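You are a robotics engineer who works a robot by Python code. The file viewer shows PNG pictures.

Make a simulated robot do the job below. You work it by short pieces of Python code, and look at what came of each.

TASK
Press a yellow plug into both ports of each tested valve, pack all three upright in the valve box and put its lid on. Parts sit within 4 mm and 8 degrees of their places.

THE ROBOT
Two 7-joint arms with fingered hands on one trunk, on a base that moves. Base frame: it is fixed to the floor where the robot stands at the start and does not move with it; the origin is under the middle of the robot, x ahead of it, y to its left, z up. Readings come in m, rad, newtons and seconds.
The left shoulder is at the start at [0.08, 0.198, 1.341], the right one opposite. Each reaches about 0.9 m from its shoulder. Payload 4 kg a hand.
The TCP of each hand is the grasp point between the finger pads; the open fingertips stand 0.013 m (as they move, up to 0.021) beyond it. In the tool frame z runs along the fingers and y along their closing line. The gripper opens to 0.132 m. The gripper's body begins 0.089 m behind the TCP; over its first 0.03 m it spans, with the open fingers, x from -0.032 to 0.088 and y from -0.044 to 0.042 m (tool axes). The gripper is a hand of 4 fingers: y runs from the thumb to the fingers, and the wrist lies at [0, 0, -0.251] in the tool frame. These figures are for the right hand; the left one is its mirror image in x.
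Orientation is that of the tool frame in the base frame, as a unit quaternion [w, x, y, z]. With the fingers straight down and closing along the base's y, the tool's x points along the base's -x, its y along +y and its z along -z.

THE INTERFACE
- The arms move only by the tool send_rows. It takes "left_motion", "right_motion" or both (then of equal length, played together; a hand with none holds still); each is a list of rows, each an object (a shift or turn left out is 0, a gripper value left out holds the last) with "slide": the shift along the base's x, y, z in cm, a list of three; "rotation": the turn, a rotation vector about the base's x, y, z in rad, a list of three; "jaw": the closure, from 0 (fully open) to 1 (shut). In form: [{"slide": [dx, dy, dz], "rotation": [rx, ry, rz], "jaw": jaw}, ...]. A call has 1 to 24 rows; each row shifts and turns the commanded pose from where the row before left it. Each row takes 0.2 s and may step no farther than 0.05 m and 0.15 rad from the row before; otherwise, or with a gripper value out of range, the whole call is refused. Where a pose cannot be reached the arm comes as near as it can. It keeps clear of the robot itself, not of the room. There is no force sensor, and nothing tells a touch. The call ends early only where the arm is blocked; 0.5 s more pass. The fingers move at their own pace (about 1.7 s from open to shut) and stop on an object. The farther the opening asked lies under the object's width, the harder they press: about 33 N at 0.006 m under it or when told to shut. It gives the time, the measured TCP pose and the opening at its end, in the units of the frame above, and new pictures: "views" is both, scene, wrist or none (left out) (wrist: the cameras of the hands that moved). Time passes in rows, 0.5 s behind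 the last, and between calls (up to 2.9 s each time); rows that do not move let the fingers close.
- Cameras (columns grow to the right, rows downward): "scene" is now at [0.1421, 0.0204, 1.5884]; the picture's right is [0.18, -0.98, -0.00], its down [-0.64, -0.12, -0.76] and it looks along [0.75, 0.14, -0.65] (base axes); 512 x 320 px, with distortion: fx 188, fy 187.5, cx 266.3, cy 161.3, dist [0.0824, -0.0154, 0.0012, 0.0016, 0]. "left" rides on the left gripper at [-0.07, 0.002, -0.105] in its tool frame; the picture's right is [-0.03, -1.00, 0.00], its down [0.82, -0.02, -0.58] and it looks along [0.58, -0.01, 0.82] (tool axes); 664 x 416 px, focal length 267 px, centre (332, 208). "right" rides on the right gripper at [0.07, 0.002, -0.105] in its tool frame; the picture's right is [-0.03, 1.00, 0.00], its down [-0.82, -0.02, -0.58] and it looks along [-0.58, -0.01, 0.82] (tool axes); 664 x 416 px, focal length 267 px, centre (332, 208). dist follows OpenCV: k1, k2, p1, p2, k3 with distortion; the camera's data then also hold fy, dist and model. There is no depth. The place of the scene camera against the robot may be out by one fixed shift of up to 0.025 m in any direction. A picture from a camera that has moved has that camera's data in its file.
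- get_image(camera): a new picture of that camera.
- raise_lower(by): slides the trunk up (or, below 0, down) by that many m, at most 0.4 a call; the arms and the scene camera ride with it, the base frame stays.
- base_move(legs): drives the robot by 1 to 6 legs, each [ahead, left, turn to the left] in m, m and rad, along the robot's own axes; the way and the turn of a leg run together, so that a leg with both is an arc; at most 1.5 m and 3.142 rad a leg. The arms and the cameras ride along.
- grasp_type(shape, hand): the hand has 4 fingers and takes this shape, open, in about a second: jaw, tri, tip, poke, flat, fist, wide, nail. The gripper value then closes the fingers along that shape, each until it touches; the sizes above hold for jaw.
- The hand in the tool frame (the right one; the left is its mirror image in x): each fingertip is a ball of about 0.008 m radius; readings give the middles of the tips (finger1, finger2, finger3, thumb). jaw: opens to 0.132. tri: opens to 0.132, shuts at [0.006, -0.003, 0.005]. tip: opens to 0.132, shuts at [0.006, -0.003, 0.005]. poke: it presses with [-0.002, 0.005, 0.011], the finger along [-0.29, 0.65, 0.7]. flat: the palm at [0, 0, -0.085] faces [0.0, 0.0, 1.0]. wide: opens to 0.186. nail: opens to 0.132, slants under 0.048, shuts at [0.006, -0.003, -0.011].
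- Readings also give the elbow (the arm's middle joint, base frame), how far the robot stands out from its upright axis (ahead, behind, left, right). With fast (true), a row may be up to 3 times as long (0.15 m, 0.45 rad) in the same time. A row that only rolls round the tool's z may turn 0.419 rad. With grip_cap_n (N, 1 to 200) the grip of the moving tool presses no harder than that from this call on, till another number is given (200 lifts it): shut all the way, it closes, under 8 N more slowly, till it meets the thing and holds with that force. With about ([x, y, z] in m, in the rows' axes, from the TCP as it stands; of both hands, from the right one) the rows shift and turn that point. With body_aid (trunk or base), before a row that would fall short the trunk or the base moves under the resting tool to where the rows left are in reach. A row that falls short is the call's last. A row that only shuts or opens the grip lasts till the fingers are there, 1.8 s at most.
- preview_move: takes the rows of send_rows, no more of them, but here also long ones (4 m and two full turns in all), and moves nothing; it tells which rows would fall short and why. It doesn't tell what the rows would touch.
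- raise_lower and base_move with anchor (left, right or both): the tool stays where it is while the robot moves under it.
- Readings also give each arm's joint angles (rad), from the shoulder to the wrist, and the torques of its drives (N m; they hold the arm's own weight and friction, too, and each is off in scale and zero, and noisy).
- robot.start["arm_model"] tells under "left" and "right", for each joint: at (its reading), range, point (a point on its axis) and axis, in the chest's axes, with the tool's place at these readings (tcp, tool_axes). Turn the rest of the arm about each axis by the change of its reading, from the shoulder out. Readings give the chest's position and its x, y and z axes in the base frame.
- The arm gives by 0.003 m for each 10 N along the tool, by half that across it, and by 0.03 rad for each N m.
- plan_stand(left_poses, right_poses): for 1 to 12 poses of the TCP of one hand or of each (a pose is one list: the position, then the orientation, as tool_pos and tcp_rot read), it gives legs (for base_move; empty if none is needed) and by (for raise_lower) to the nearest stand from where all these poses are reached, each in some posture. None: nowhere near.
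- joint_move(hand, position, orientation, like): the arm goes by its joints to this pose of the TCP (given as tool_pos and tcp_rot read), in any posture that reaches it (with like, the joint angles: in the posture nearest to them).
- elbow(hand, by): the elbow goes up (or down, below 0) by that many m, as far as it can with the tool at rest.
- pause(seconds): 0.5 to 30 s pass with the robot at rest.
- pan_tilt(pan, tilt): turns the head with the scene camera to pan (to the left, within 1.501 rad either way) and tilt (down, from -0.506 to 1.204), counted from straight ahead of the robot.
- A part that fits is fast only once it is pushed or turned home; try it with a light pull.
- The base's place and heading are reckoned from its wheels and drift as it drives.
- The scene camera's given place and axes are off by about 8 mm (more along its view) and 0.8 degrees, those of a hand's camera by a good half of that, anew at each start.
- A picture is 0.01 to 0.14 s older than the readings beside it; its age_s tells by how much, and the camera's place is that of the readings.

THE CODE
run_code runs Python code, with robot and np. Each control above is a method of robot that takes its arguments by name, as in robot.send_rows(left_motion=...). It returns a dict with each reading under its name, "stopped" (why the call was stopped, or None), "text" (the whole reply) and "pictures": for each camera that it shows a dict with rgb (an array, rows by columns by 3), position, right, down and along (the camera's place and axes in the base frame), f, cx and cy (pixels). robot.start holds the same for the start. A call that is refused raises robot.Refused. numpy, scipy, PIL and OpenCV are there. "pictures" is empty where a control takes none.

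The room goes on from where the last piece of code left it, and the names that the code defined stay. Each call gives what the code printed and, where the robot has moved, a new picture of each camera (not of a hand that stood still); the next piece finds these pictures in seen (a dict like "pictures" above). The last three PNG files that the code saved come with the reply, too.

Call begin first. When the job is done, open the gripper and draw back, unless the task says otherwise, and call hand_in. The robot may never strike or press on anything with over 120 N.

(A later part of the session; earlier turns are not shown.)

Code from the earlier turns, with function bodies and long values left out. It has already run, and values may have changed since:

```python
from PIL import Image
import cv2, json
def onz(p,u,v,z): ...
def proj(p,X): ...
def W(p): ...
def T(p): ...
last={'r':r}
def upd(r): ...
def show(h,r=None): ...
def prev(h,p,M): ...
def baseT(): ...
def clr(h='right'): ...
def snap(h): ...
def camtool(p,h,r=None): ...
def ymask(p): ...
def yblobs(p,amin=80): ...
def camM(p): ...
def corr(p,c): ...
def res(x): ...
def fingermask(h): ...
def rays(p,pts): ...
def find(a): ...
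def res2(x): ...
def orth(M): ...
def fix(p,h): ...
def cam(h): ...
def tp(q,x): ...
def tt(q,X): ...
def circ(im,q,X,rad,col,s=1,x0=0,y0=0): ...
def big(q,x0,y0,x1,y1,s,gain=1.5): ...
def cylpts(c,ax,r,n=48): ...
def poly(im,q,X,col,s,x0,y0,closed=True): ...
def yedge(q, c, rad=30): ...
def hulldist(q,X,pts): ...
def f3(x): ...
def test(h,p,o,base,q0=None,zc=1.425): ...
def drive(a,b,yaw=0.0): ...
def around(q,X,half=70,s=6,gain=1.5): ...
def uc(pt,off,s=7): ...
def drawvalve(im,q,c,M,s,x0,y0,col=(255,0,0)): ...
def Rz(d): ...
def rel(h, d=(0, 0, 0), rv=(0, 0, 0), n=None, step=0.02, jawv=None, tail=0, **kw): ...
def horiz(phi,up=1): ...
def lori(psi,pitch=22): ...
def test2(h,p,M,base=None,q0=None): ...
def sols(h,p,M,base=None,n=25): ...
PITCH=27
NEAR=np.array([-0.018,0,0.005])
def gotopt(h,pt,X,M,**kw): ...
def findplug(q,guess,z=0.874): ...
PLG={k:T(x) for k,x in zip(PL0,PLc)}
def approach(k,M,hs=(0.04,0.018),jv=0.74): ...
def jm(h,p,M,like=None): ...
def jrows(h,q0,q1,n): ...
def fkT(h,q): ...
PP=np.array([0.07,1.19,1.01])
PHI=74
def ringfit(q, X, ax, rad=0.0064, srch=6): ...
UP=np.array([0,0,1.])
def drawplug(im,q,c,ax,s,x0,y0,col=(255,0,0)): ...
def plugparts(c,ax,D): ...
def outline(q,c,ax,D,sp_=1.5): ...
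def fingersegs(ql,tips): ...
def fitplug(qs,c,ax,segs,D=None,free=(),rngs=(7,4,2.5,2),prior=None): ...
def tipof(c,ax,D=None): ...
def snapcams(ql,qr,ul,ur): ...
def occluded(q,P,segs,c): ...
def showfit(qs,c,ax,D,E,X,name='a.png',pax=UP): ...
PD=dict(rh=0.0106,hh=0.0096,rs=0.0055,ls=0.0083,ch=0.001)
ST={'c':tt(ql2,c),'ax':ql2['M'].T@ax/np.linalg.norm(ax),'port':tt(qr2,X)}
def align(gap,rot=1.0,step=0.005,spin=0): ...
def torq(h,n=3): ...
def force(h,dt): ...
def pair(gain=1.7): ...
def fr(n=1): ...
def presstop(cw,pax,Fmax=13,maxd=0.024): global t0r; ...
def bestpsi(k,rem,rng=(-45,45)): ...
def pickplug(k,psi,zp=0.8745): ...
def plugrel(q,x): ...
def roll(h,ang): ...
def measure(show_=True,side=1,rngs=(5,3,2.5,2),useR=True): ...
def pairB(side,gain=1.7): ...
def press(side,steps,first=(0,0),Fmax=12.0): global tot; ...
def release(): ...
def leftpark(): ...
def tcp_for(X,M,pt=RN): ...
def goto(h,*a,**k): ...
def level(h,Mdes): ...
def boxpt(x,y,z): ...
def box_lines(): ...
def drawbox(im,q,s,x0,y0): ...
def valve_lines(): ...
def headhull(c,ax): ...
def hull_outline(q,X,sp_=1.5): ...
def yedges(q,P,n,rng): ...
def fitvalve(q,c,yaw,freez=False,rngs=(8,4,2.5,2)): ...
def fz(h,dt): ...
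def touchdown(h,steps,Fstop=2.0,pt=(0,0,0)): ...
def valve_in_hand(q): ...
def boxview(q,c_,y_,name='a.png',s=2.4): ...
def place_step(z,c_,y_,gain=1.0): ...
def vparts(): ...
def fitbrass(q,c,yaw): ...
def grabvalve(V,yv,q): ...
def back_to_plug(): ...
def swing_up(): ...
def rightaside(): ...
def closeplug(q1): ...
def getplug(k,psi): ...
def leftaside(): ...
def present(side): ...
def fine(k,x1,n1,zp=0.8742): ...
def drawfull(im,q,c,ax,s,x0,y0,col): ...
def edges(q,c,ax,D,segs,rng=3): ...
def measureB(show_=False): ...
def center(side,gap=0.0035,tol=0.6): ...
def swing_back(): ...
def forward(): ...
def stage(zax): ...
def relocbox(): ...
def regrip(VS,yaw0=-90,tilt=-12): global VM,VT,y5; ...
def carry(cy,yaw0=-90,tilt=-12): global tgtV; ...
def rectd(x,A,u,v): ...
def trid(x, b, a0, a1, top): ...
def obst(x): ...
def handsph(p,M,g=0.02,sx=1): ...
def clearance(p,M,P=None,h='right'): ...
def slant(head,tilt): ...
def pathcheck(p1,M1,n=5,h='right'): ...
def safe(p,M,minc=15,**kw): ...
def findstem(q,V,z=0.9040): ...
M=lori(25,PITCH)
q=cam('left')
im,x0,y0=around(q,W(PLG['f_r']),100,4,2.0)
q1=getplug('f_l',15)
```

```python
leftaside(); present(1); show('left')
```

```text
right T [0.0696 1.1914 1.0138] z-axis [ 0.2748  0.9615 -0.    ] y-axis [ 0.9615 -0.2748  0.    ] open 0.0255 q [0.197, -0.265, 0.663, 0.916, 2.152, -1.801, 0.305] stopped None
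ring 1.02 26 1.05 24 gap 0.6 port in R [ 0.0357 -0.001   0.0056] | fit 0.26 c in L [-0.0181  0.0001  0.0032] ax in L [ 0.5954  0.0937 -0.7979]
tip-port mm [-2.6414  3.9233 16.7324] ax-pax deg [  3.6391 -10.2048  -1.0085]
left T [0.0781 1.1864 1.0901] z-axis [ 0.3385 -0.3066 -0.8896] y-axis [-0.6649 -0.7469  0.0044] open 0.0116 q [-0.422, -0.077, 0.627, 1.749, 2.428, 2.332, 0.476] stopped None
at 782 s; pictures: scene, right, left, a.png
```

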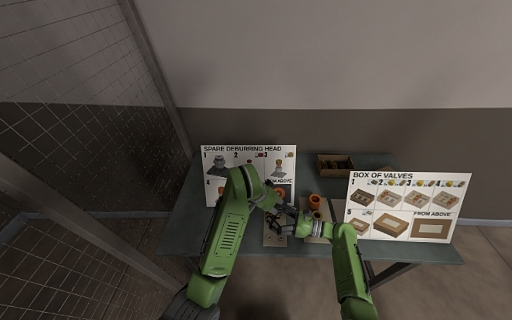

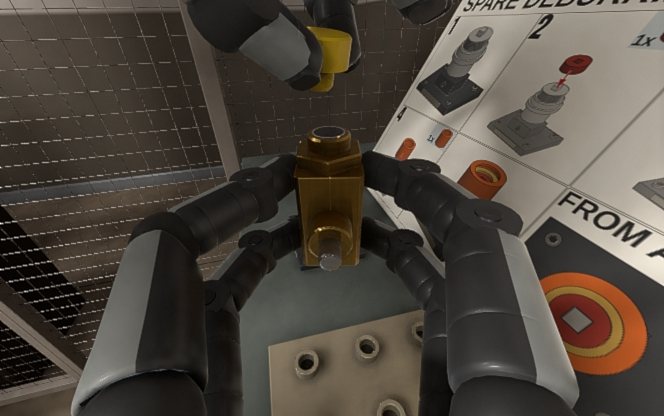

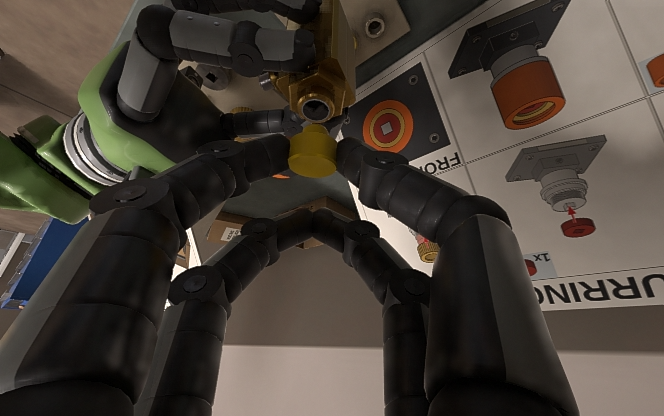

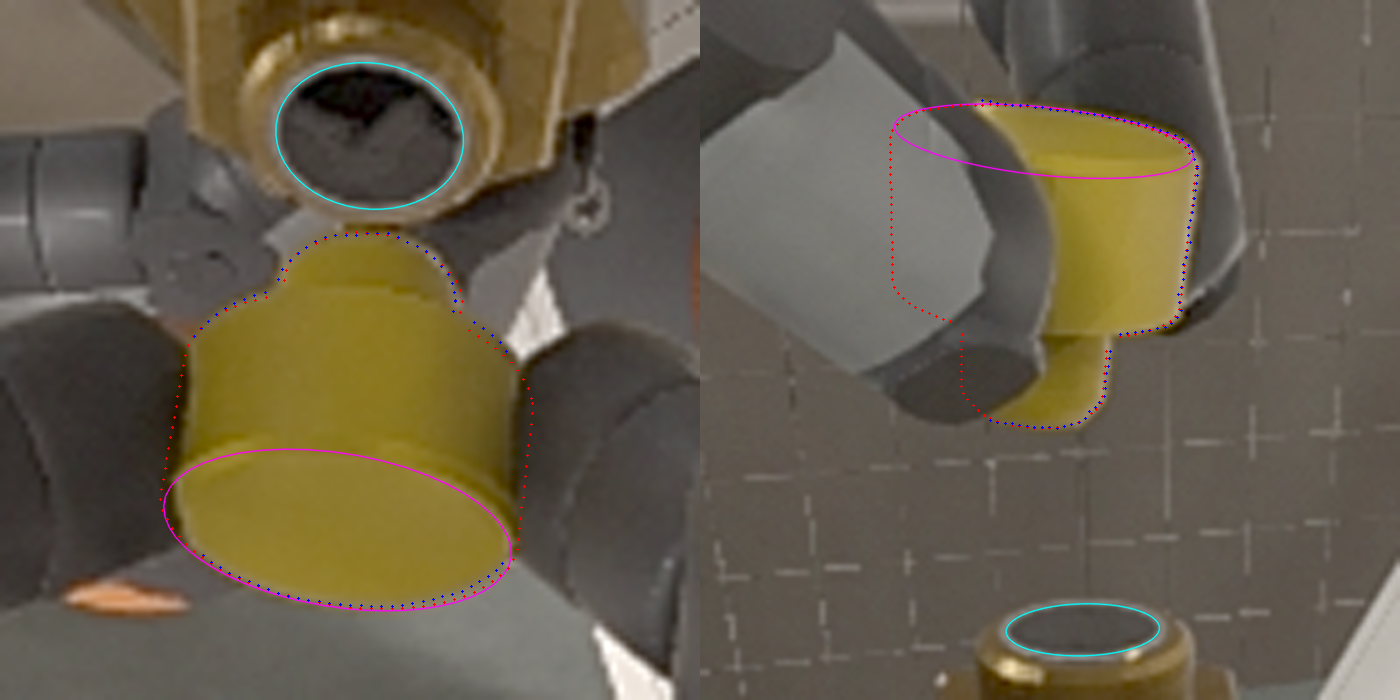

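```python
align(0.012,spin=8); measure(False,1); show('left')
align(0.007,rot=.8); measure(False,1)
align(0.004,rot=0); measure(False,1)
d=center(1); print(d*1000); measure(True,1); show('left')
```

```text
ring 1.03 21 1.05 24 gap 0.6 port in R [ 0.0365 -0.0009  0.0034] | fit 0.21 c in L [-0.0185  0.      0.0029] ax in L [ 0.5872  0.0541 -0.8076]
tip-port mm [-0.2309  0.0154 10.5219] ax-pax deg [ 0.7755  2.3269 -0.0592]
left T [0.0803 1.1891 1.0865] z-axis [ 0.4485 -0.403  -0.7978] y-axis [-0.5634 -0.8204  0.0977] open 0.0116 q [-0.38, -0.141, 0.487, 1.927, 2.676, 2.028, 0.789] stopped None
ring 1.01 20 1.03 22 gap 0.0 port in R [ 0.036  -0.001   0.0049] | fit 0.24 c in L [-0.0186 -0.0002  0.0022] ax in L [ 0.5904  0.0817 -0.803 ]
tip-port mm [0.2921 1.0744 7.0007] ax-pax deg [-0.8633 -1.2149 -0.0157]
ring 1.0 14 1.04 20 gap 0.2 port in R [ 0.0358 -0.001   0.0054] | fit 0.2 c in L [-0.0186 -0.0002  0.0023] ax in L [ 0.5918  0.0797 -0.8021]
tip-port mm [-0.4567 -0.6276  4.2073] ax-pax deg [-0.6867 -1.1191 -0.0117]
ring 0.99 15 1.01 16 gap 0.6 port in R [ 0.0359 -0.001   0.0048] | fit 0.14 c in L [-0.0185  0.      0.0027] ax in L [ 0.5873  0.0768 -0.8058]
tip-port mm [ 0.7455 -0.038   3.0875] ax-pax deg [-0.7701 -0.7054 -0.0071]
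ring 1.0 14 1.02 18 gap 0.8 port in R [ 0.0362 -0.0009  0.004 ] | fit 0.2 c in L [-0.0186 -0.0001  0.0026] ax in L [ 0.5872  0.0595 -0.8073]
tip-port mm [-0.0346  0.855   3.2892] ax-pax deg [-0.3483  0.0712 -0.0011]
ring 0.98 14 1.02 18 gap 0.3 port in R [ 0.0359 -0.001   0.005 ] | fit 0.22 c in L [-0.0189 -0.0003  0.0017] ax in L [ 0.5927  0.076  -0.8018]
tip-port mm [-0.2594  0.3483  3.7473] ax-pax deg [-0.4514 -0.957  -0.0069]
[-0.2594  0.3483  3.7473]
ring 1.0 13 1.03 17 gap 0.4 port in R [ 0.0359 -0.001   0.005 ] | fit 0.23 c in L [-0.0189 -0.0004  0.0017] ax in L [ 0.5947  0.0787 -0.8001]
tip-port mm [-0.308   0.4818  3.6899] ax-pax deg [-0.4186 -1.1731 -0.0101]
left T [0.0784 1.1883 1.079 ] z-axis [ 0.462  -0.3753 -0.8035] y-axis [-0.5653 -0.8227  0.0592] open 0.0116 q [-0.408, -0.148, 0.48, 1.925, 2.641, 2.004, 0.794] stopped None
at 786 s; pictures: scene, left, a.png
```

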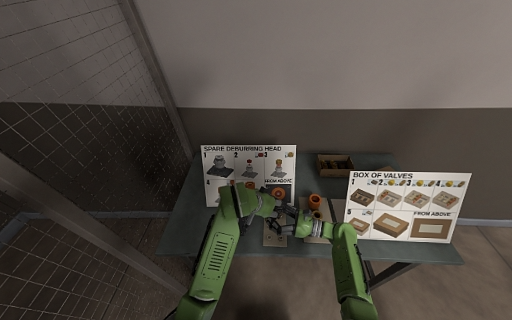

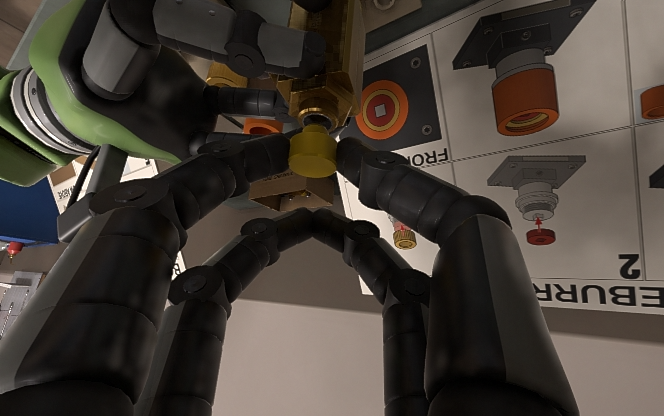

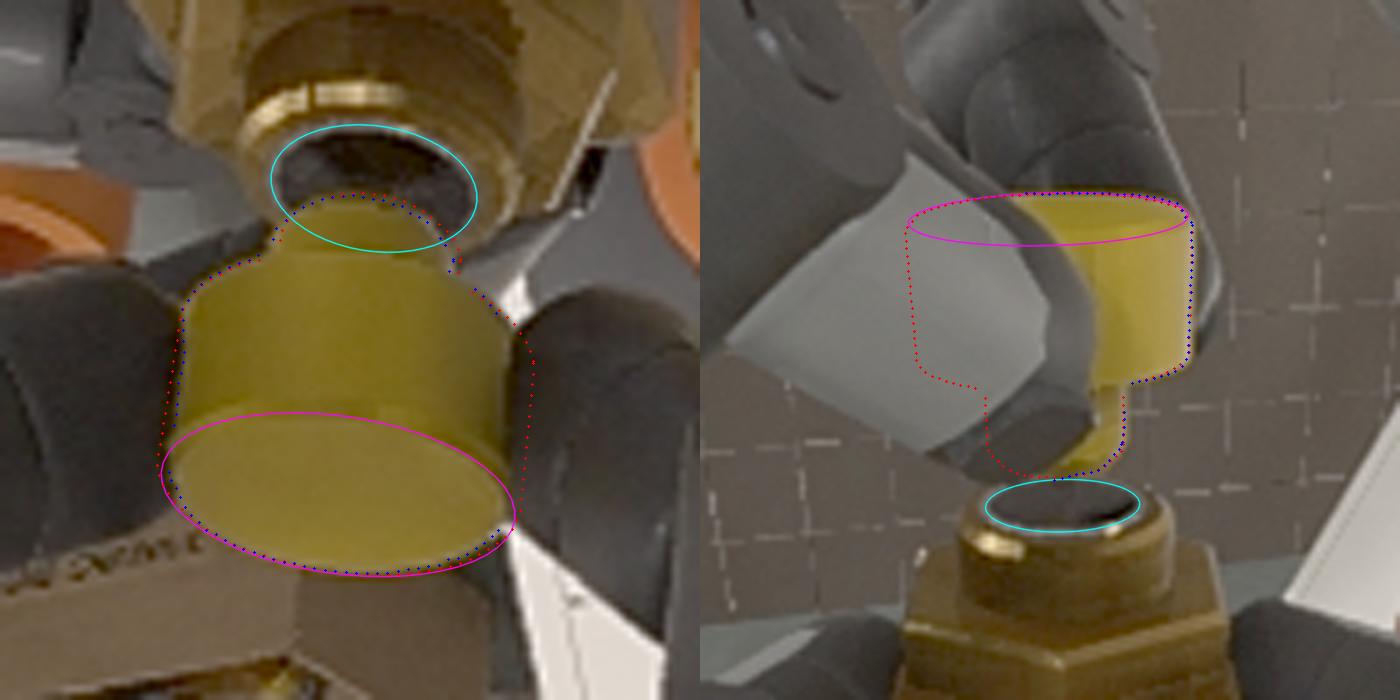

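```python
t0r=torq('right'); tot=0
press(1,[d[2]+0.001,.003,.003,.003],first=-0.5*d[:2])
```

```text
0.0047 F [-0.9  0.5 -1.2] plug centre over port mm 11.5
0.0077 F [-1.8 -1.1 -3.3] plug centre over port mm 12.2
0.0107 F [-1.3 -1.3 -4.5] plug centre over port mm 10.3
0.0137 F [-1.4 -1.8 -7.2] plug centre over port mm 7.8
at 797 s; pictures: scene, right, left, a.png
```

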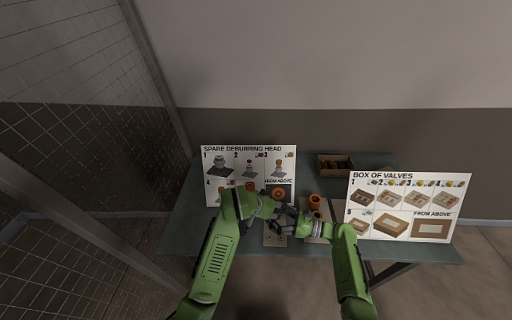

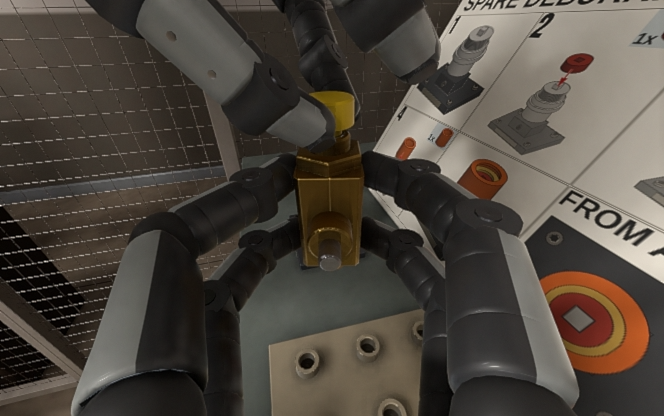

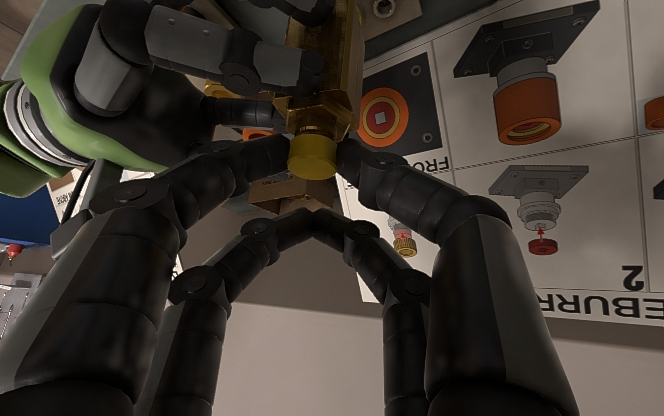

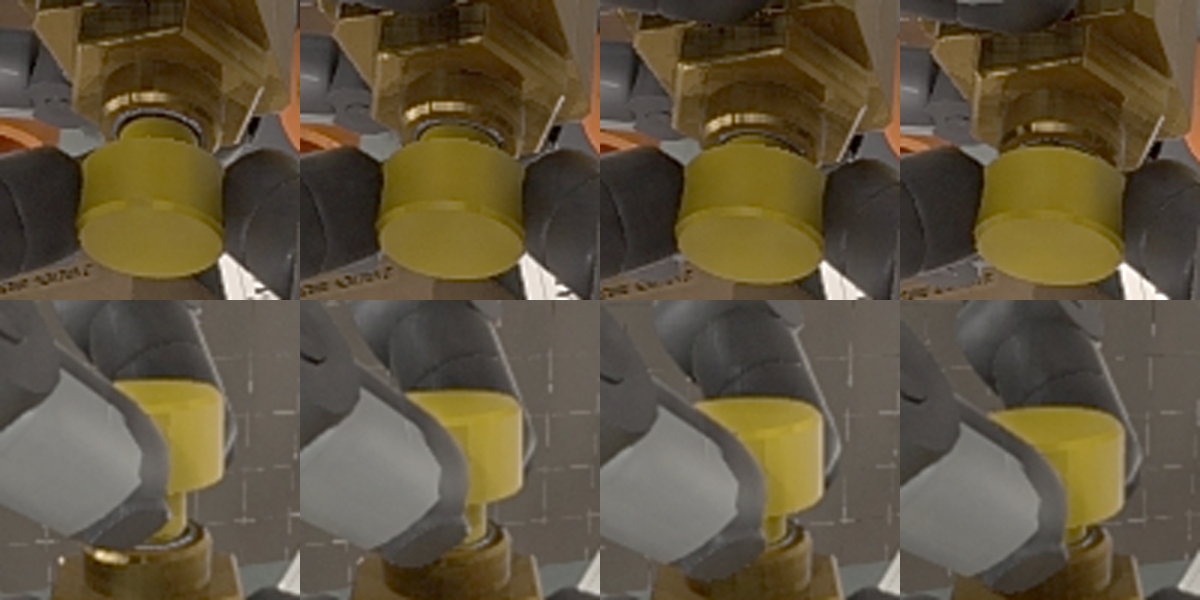

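```python
press(1,[.002,.003,.003,.002,.002],first=(0.0004,0.0005))
```

```text
0.0157 F [-0.6 -0.7 -5.8] plug centre over port mm 5.9
0.0187 F [ 0.9 -1.6 -9. ] plug centre over port mm 3.7
0.0217 F [  1.7  -2.  -11.9] plug centre over port mm 2.5
0.0237 F [  1.2  -1.5 -14.3] plug centre over port mm 4.1
at 805 s; pictures: scene, right, left, a.png
```

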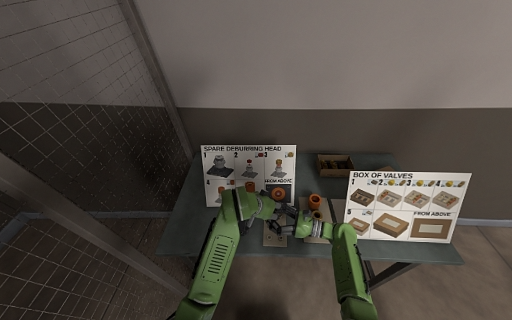

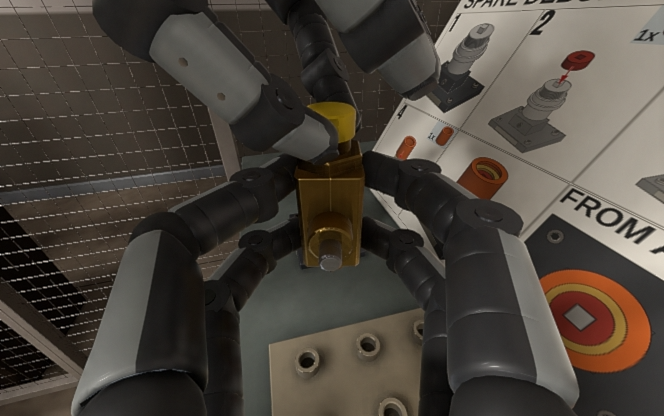

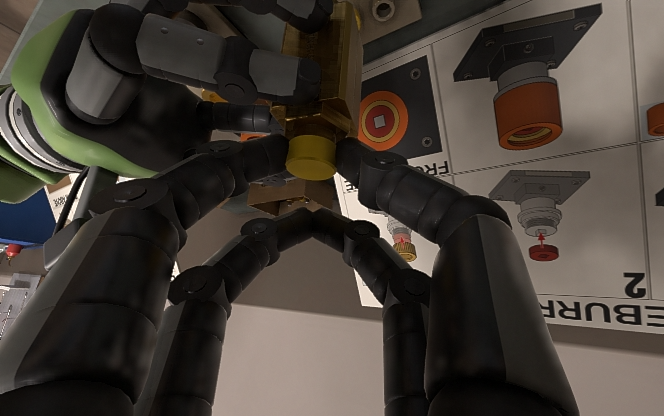

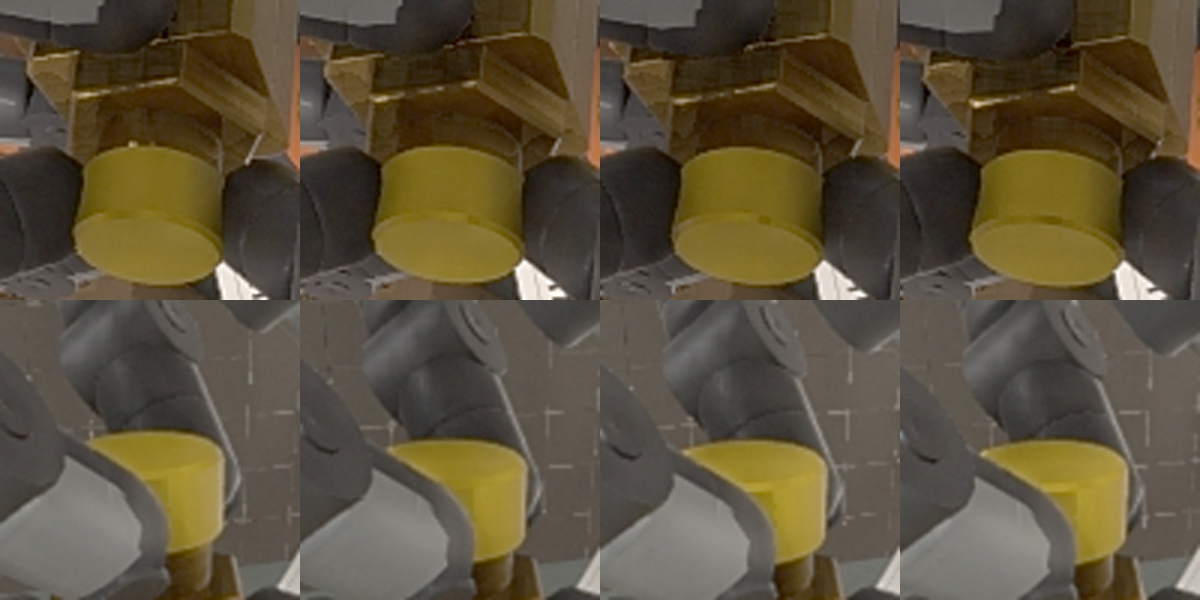

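```python
release()
q=cam('right'); ql=cam('left')
im=big(q,270,80,390,200,6,1.7)
u=q['M'][:,0]; 
try:
    P=headhull(tp(q,ST['port']+[0.0048,0,0]),u); 
    for p in P:
        uu=proj(q,p); cv2.circle(im,(int((uu[0]-270+0.5)*6),int((uu[1]-80+0.5)*6)),1,(255,0,0),-1)
except Exception as e: print(e)
im2,x0,y0=around(ql,tp(q,ST['port']),60,6,1.9)
Image.fromarray(np.hstack([im,im2])).save('a.png')
```

```text
eased 0.009416741830353032 [-0.9 -0.7 -2. ]
at 811 s; pictures: scene, right, left, a.png
```

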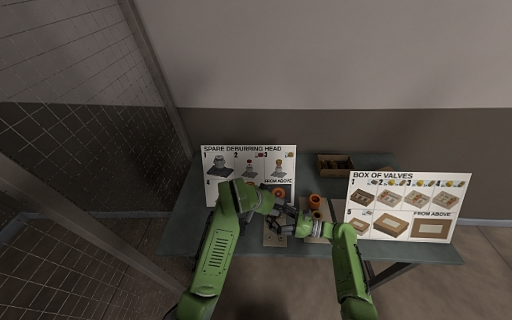

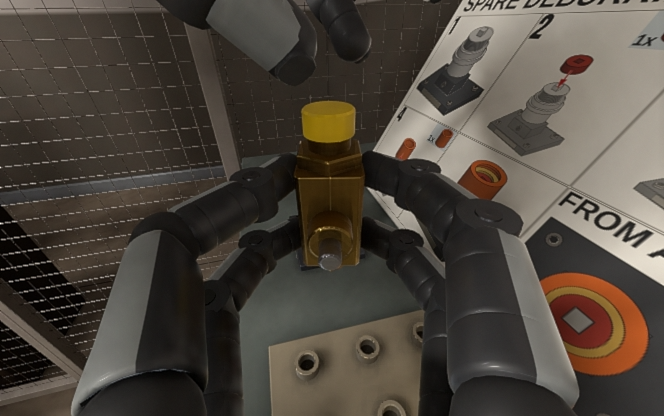

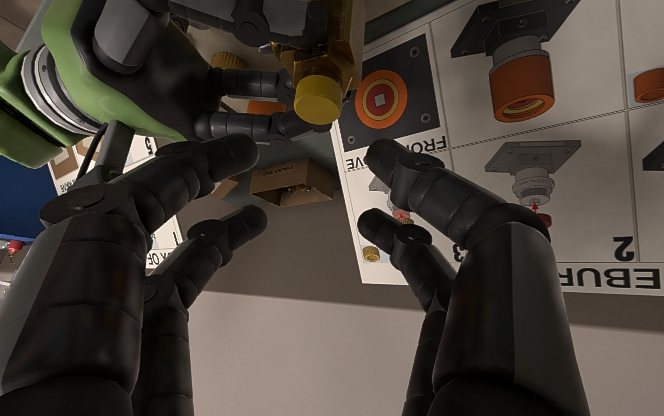

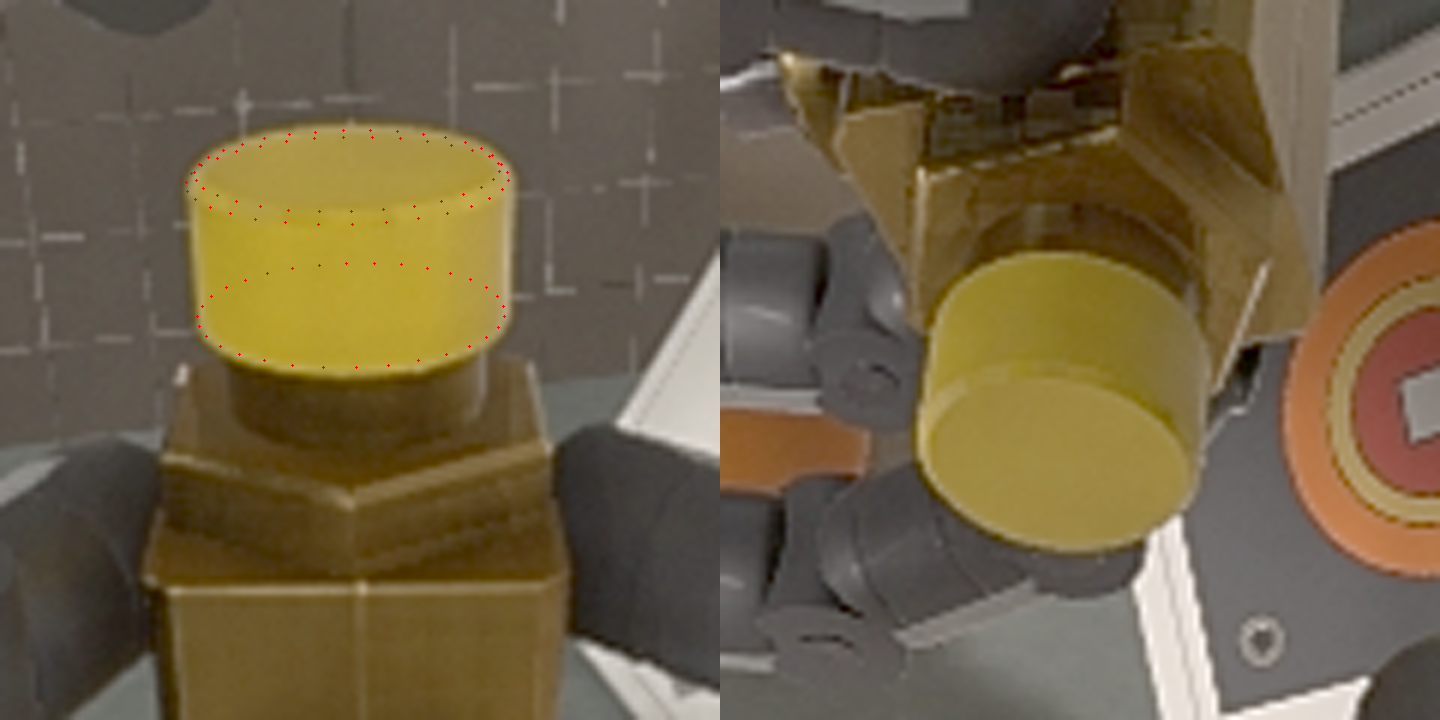

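```python
rel('left',[0,.03,.01]); goto('left',[0.06,1.33,1.12],lori(-25,PITCH),jaw=0.6)
goto('right',[0.07,1.12,1.10],horiz(PHI,1)); rightaside()
goto('left',[0.06,1.27,1.06],lori(-35,27),jaw=0.74)
PLG['f_r']=np.array([0.1376,1.16,0.874])
q1=getplug('f_r',-42); show('left')
Image.fromarray(big(q1,220,60,420,240,4,2.0)).save('a.png')
```

```text
left T [0.0605 1.3311 1.1189] z-axis [ 0.4133 -0.1933 -0.8898] y-axis [-0.4236 -0.9058  0.    ] open 0.0524 q [-0.108, -0.316, 0.822, 1.901, 2.278, 2.548, 0.312] stopped None
right T [0.0699 1.1188 1.1   ] z-axis [ 0.2762  0.9611 -0.0055] y-axis [ 0.9611 -0.2762 -0.002 ] open 0.0255 q [0.391, -0.342, 0.852, 1.047, 2.267, -2.073, 0.688] stopped None
right T [0.0713 1.0009 1.2426] z-axis [0.4973 0.8676 0.0057] y-axis [ 0.8676 -0.4973  0.0013] open 0.0255 q [0.696, -0.424, 1.105, 1.244, 2.384, -2.15, 1.105] stopped None
left T [0.0596 1.2714 1.0637] z-axis [ 0.373  -0.26   -0.8906] y-axis [-0.5732 -0.8194 -0.0008] open 0.0348 q [-0.244, -0.248, 0.597, 1.915, 2.478, 2.283, 0.456] stopped None
far [0.1398 1.1618 0.874 ] [0.1376 1.16   0.874 ] 0.011 0.31
0.04 [0.1381 1.1614 0.8738] [0.0006 0.0019 0.0371] [-0.078   0.1274  0.9888] 0.13
0.018 [0.1394 1.1612 0.8738] [-0.0017  0.0004  0.0178] [-0.0614  0.1525  0.9864] 0.13
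0.008 [0.1378 1.1628 0.8738] [ 0.0019 -0.0026  0.0086] [-0.084   0.1432  0.9861] 0.15
d [ 0.0012 -0.001  -0.002 ] ax [-0.0968  0.1516  0.9837] 0.14
d [-0.0003 -0.0005 -0.0015] ax [-0.0932  0.1569  0.9832] 0.13
left T [0.1486 1.1533 0.8881] z-axis [ 0.3404 -0.3012 -0.8907] y-axis [-0.6678 -0.7444 -0.0035] open 0.0337 q [-0.426, 0.209, 0.161, 1.335, 2.854, 1.489, 0.819] stopped None
at 826 s; pictures: scene, right, left, a.png
```

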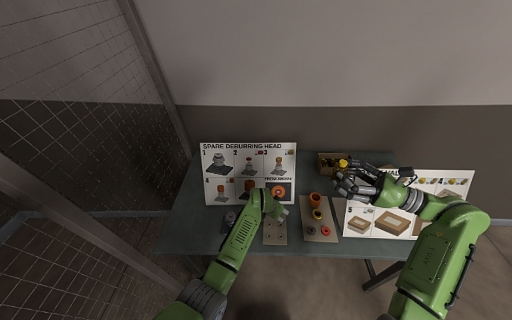

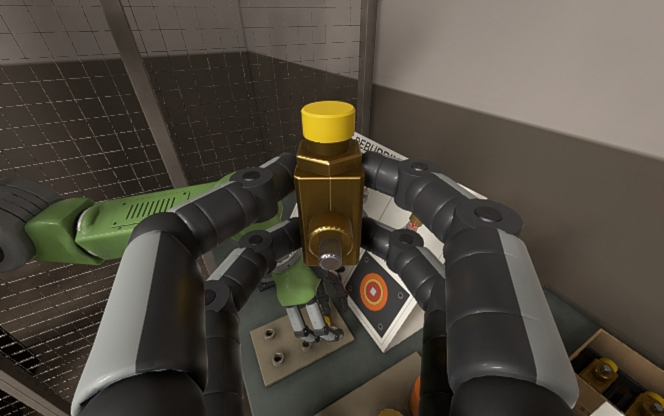

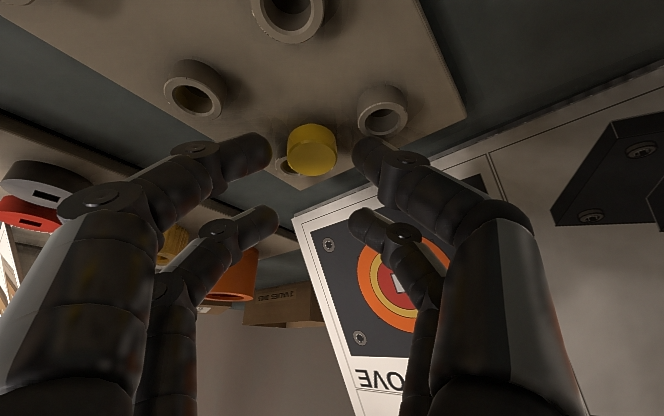

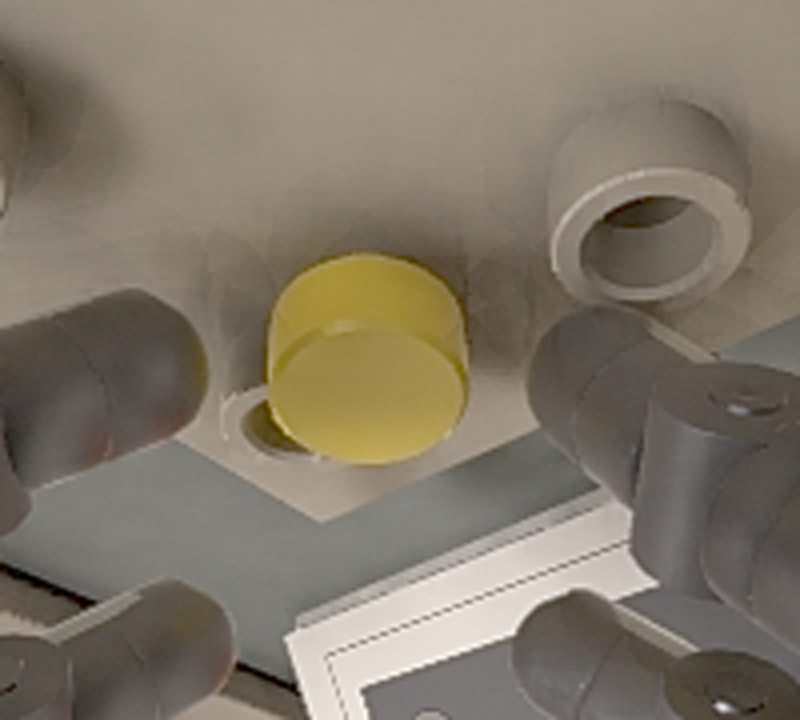

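```python
n=T(tp(q1,NEAR))
M=lori(-38,34)
print(prev('left',n+[0,0,0.002]-T(M@NEAR),M))
gotopt('left',NEAR,n+[0,0,0.002],M,step=0.004)
q1=cam('left'); x,ax,err=plugrel(q1,PLG['f_r']); n=T(tp(q1,NEAR)); print(x,n,ax)
q1=fine('f_r',x,n); show('left')
Image.fromarray(big(q1,220,60,420,240,4,2.0)).save('a.png')
```

```text
left hand would fall short: row 1 (row 1: joint 5 at its end (1 is at the shoulder); short by 0.004 m and 0.122 rad; another posture of the arm reaches the last pose; with body_aid the robot looks for a place from which the rows are in reach)
left fingertips at the last pose, as now bent (base frame): [[1.073, 0.413, 0.876], [1.068, 0.383, 0.896], [1.117, 0.374, 0.896], [1.121, 0.404, 0.875]]
left T [0.1479 1.1531 0.8881] z-axis [ 0.3503 -0.3075 -0.8847] y-axis [-0.6628 -0.7488 -0.0021] open 0.0344 q [-0.428, 0.197, 0.164, 1.356, 2.852, 1.489, 0.829] stopped None
[0.1391 1.1614 0.8738] [0.1385 1.1617 0.8763] [-0.1035  0.157   0.9822]
d [ 0.001  -0.0006 -0.0021] ax [-0.1105  0.1669  0.9798] 0.16
d [-0.0003  0.0008 -0.0004] ax [-0.1069  0.1619  0.981 ] 0.15
left T [0.1487 1.1531 0.8872] z-axis [ 0.3478 -0.3062 -0.8862] y-axis [-0.6637 -0.748  -0.0021] open 0.034 q [-0.429, 0.201, 0.162, 1.351, 2.852, 1.485, 0.833] stopped None
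at 828 s; pictures: scene, a.png
```

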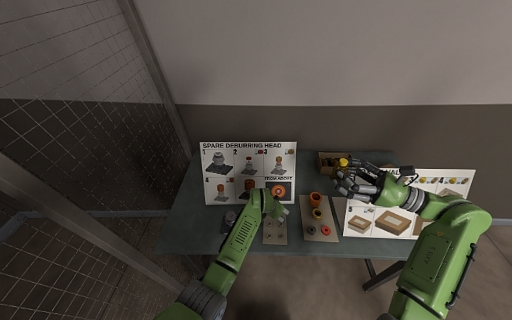

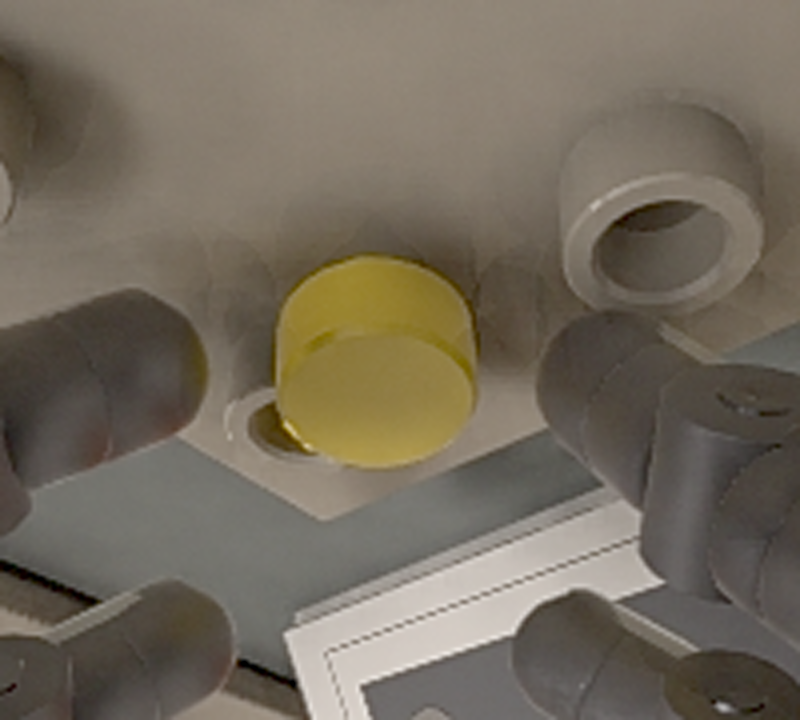

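```python
closeplug(q1)
```

```text
[[-0.0181, 0.0173, 0.005], [0.0186, 0.0037, 0.0051], [0.0178, -0.0067, 0.0046], [-0.0181, -0.0158, 0.0045]]
[[-0.0178, 0.0174, 0.0037], [0.018, 0.0034, 0.0052], [0.0185, -0.0064, 0.004], [-0.0188, -0.0137, 0.0049]]
at 833 s; pictures: scene, left, a.png
```

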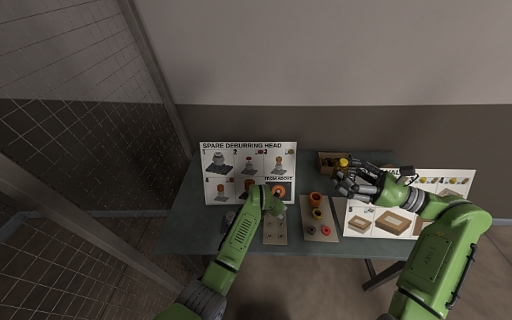

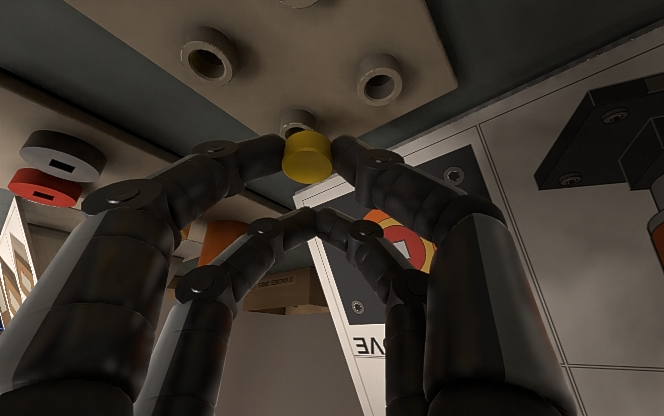

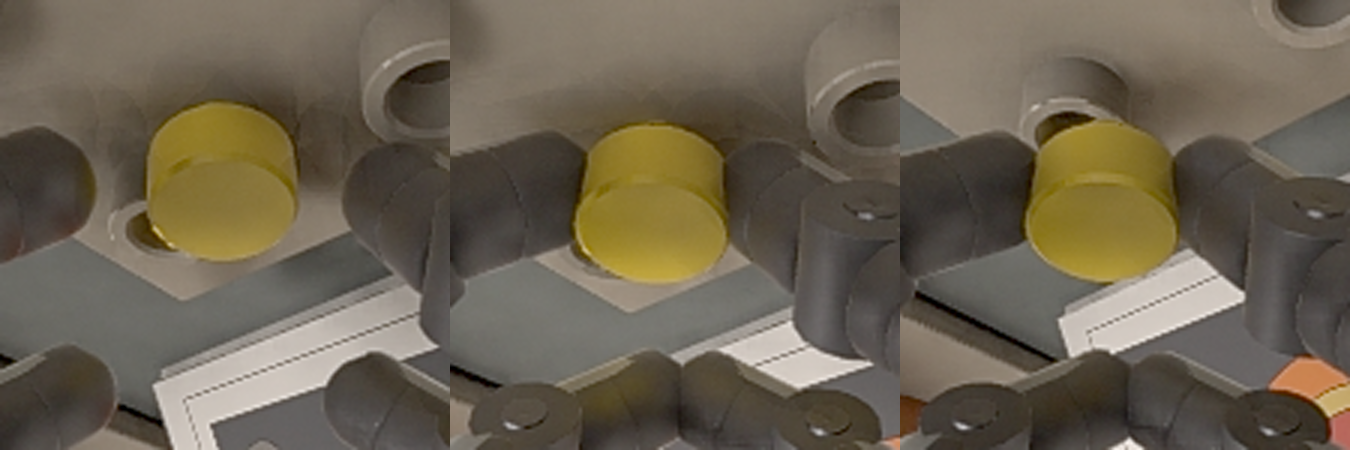

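```python
rel('left',[0,0.0,0.04],step=0.02)
goto('left',[0.06,1.27,1.05],lori(-30,PITCH),step=0.025,quiet=True)
goto('left',[0.06,1.34,1.12],lori(-35,PITCH),step=0.025,quiet=True)
goto('right',[0.07,1.12,1.10],horiz(PHI,1),quiet=True)
goto('right',PP+[0,0,0.02],horiz(PHI,1),quiet=True)
upd(robot.send_rows(right_motion=roll('right',-np.pi))); show('right')
qr=cam('right'); X=tp(qr,ST['portB'])
gotopt('left',NEAR,T(X)+[0,0,0.055],lori(-42,22),step=0.025,quiet=True)
ql=cam('left'); rel('left',T(X+UP*(0.0135+0.013)-tp(ql,NEAR)),step=0.008,tail=1)
ST['c']=np.array([-0.016,0.0018,0.0045]); ST['ax']=np.array([np.sin(np.radians(20)),0.0,-np.cos(np.radians(20))])
measureB(True); show('left')
```

```text
right T [0.0735 1.1936 1.0321] z-axis [ 0.2789  0.9603 -0.0007] y-axis [-0.9603  0.2789 -0.007 ] open 0.0257 q [0.185, -0.15, 0.335, 1.295, 2.131, -1.775, -2.693] stopped None
ring 1.0 32 fit 0.13 0.29 43 depth,gap mm [-3.8784  0.7403] c in L [-0.0183  0.0014  0.0003] ax in L [ 0.2573 -0.0221 -0.9661]
tip-port mm [-4.8178  1.0905 16.35  ] ax-pax deg [-3.8983  5.5699 -0.4426]
left T [0.0827 1.1915 1.1078] z-axis [ 0.2771 -0.2531 -0.9269] y-axis [-0.6741 -0.7387  0.0002] open 0.0098 q [-0.422, -0.087, 0.852, 1.543, 2.271, 2.517, 0.323] stopped None
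at 850 s; pictures: scene, right, left, a.png
```

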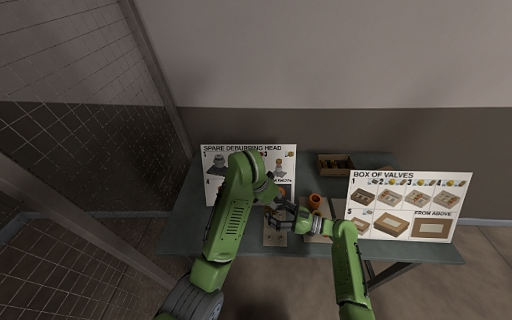

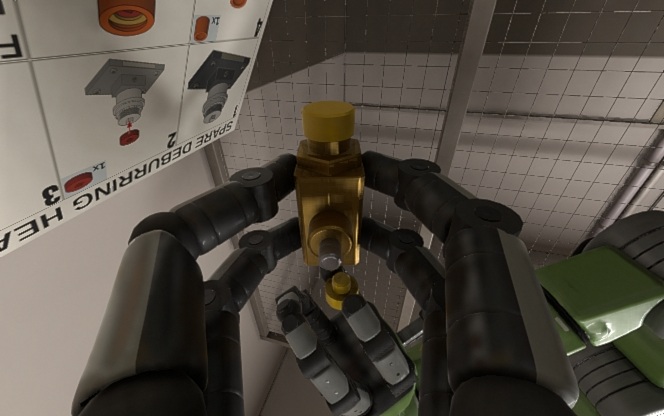

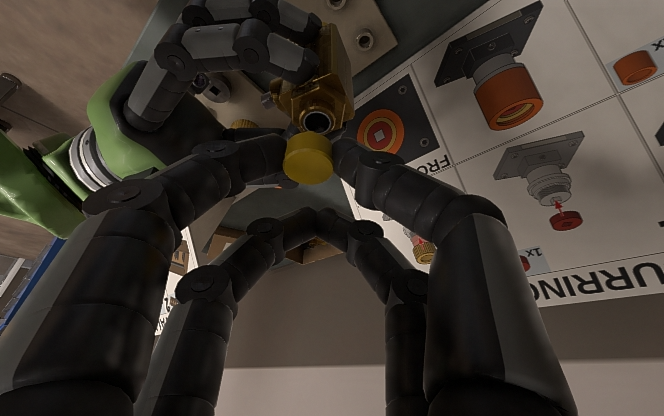

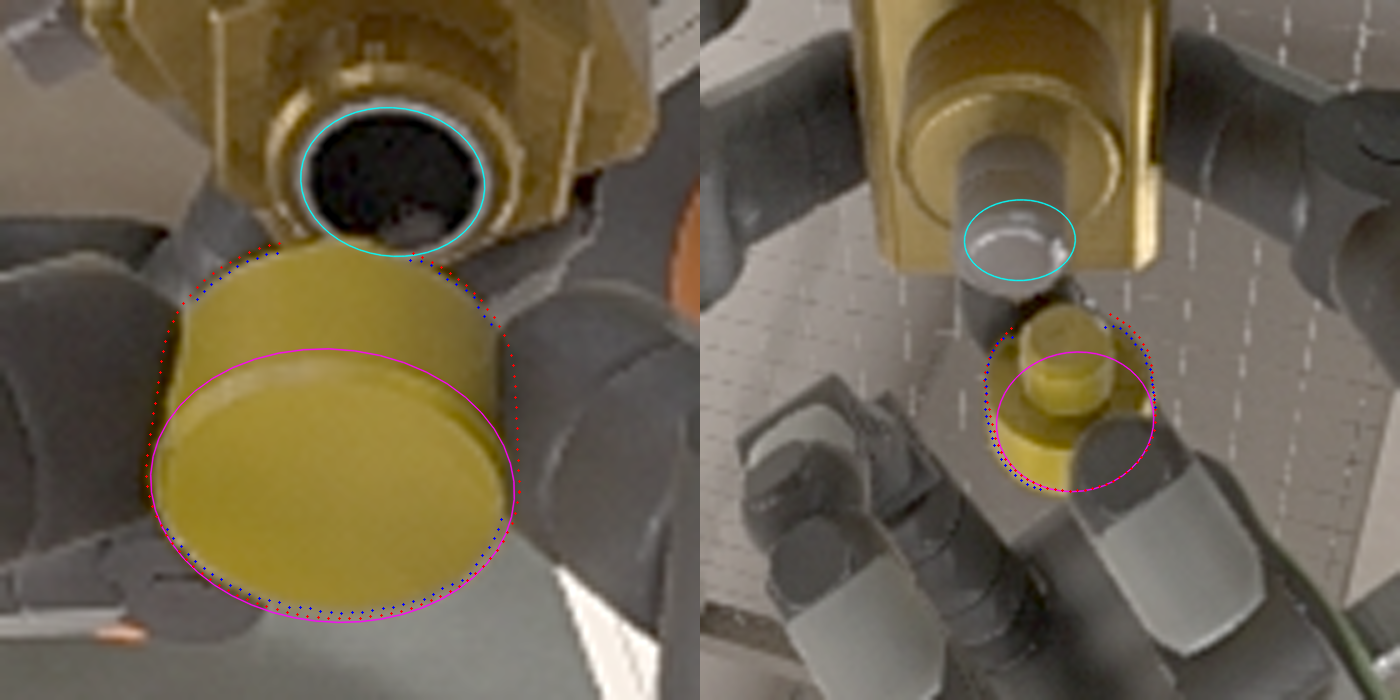

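```python
print(PD)
ql,qr=ST['ql'],ST['qr']
a,xa,ya=around(ql,ST['cw'],35,10,1.9); b,xb,yb=around(qr,ST['cw'],35,10,1.9); print(xa,ya,xb,yb)
Image.fromarray(np.hstack([a,b])).save('a.png')
```

```text
{'rh': 0.0106, 'hh': 0.0096, 'rs': 0.0055, 'ls': 0.0083, 'ch': 0.001}
273 124 306 254
at 850 s; pictures: a.png
```

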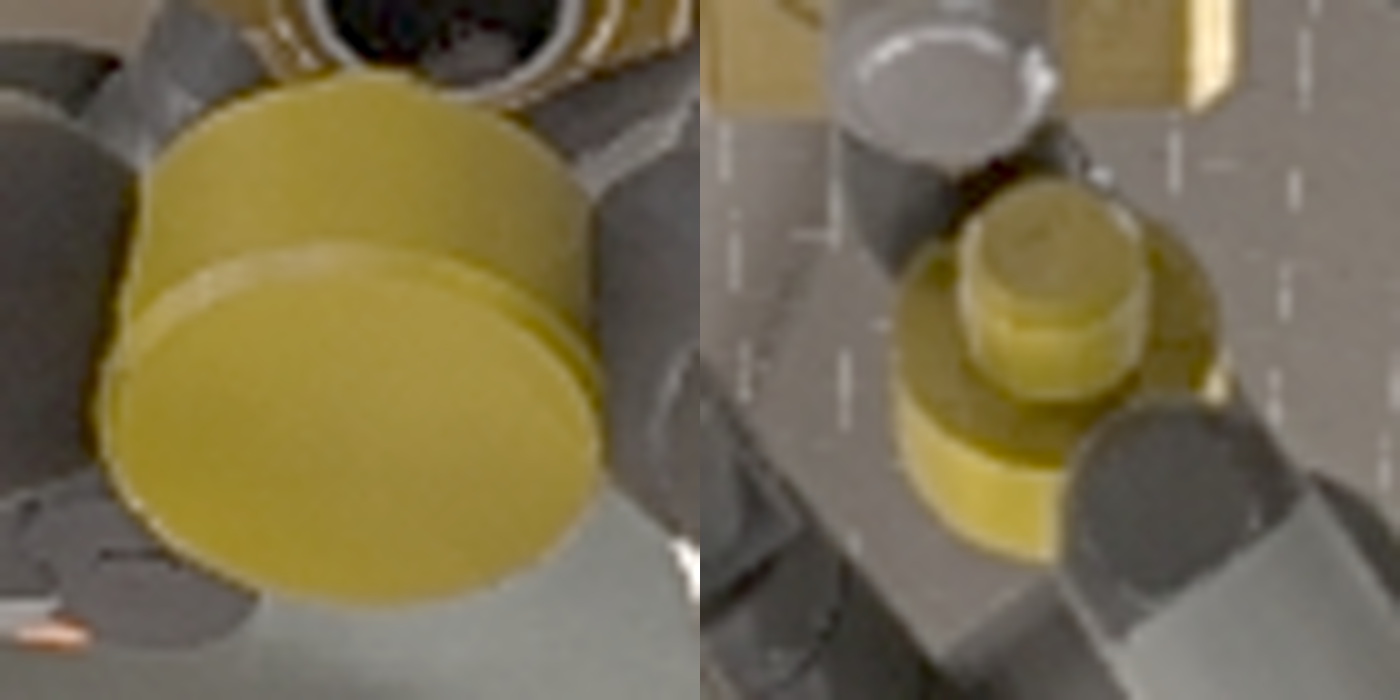

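```python
def measureJ(show_=True,vm=-0.0088,dv=2):
    ql=cam('left'); qr=cam('right'); pax=-qr['M'][:,0]; g=tp(qr,ST['portB'])
    ul,sl,el=ringfit(ql,g,pax,srch=6); ql,qr,X,e=snapcams(ql,qr,ul,proj(qr,g))
    qr['vmin']=proj(qr,tp(qr,ST['portB']+[0,0,vm]))[1]+dv
    t=last['r']['left_fingertips']; segs=fingersegs(ql,[[-0.018,t[0][1],0.005],[-0.018,t[3][1],0.005]])
    c,ax,D,E,e1=fitplug([ql,qr],tp(ql,ST['c']),ql['M']@ST['ax'],segs,rngs=(5,4,2.5,2),prior=(0.003,0.2)); ax/=np.linalg.norm(ax)
    print('ring',round(sl,2),round(el),'fit',round(e1,2),'c in L',tt(ql,c),'ax in L',ql['M'].T@ax,'portB',tt(qr,X))
    print('tip-port mm',T(tipof(c,ax)-X)*1000,'ax-pax deg',np.degrees(T(ax-pax)))
    ST.update(c=tt(ql,c),ax=ql['M'].T@ax,ql=ql,qr=qr,X=X,cw=c,axw=ax,pax=pax)
    if show_:
        o=[]
        for q in (ql,qr):
            im,x0,y0=around(q,0.3*X+0.7*c,42,8,1.9); h=PD['hh']/2
            poly(im,q,cylpts(X,pax,0.0064),(0,255,255),8,x0,y0)
            for cc,r_ in ((c+ax*h,PD['rh']-0.0006),(c-ax*h,PD['rh']),(c-ax*h,PD['rs']),(tipof(c,ax),PD['rs']-0.001)):
                poly(im,q,cylpts(cc,ax,r_),(255,0,255),8,x0,y0)
            o.append(im)
        Image.fromarray(np.hstack(o)).save('a.png')
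ST['c']=np.array([-0.017,0.0014,0.002]); ST['ax']=np.array([0.31,-0.02,-0.95])
for i in range(3): measureJ()
```

```text
ring 1.01 31 fit 0.32 c in L [-0.0179  0.0017  0.0011] ax in L [ 0.2863  0.0684 -0.9557] portB [-0.039  -0.001   0.0057]
tip-port mm [-4.0447  1.5506 15.6884] ax-pax deg [-6.0803  0.542  -0.3689]
ring 1.01 31 fit 0.36 c in L [-0.0179  0.0017  0.001 ] ax in L [ 0.3015  0.0796 -0.9501] portB [-0.0389 -0.001   0.0057]
tip-port mm [-4.1377  1.8877 15.8193] ax-pax deg [-5.8295 -0.5552 -0.3389]
ring 1.01 31 fit 0.38 c in L [-0.0179  0.0017  0.001 ] ax in L [ 0.2958  0.0897 -0.951 ] portB [-0.0389 -0.001   0.0057]
tip-port mm [-3.9883  1.9156 15.8195] ax-pax deg [-6.4577 -0.7655 -0.4131]
at 850 s; pictures: a.png
```

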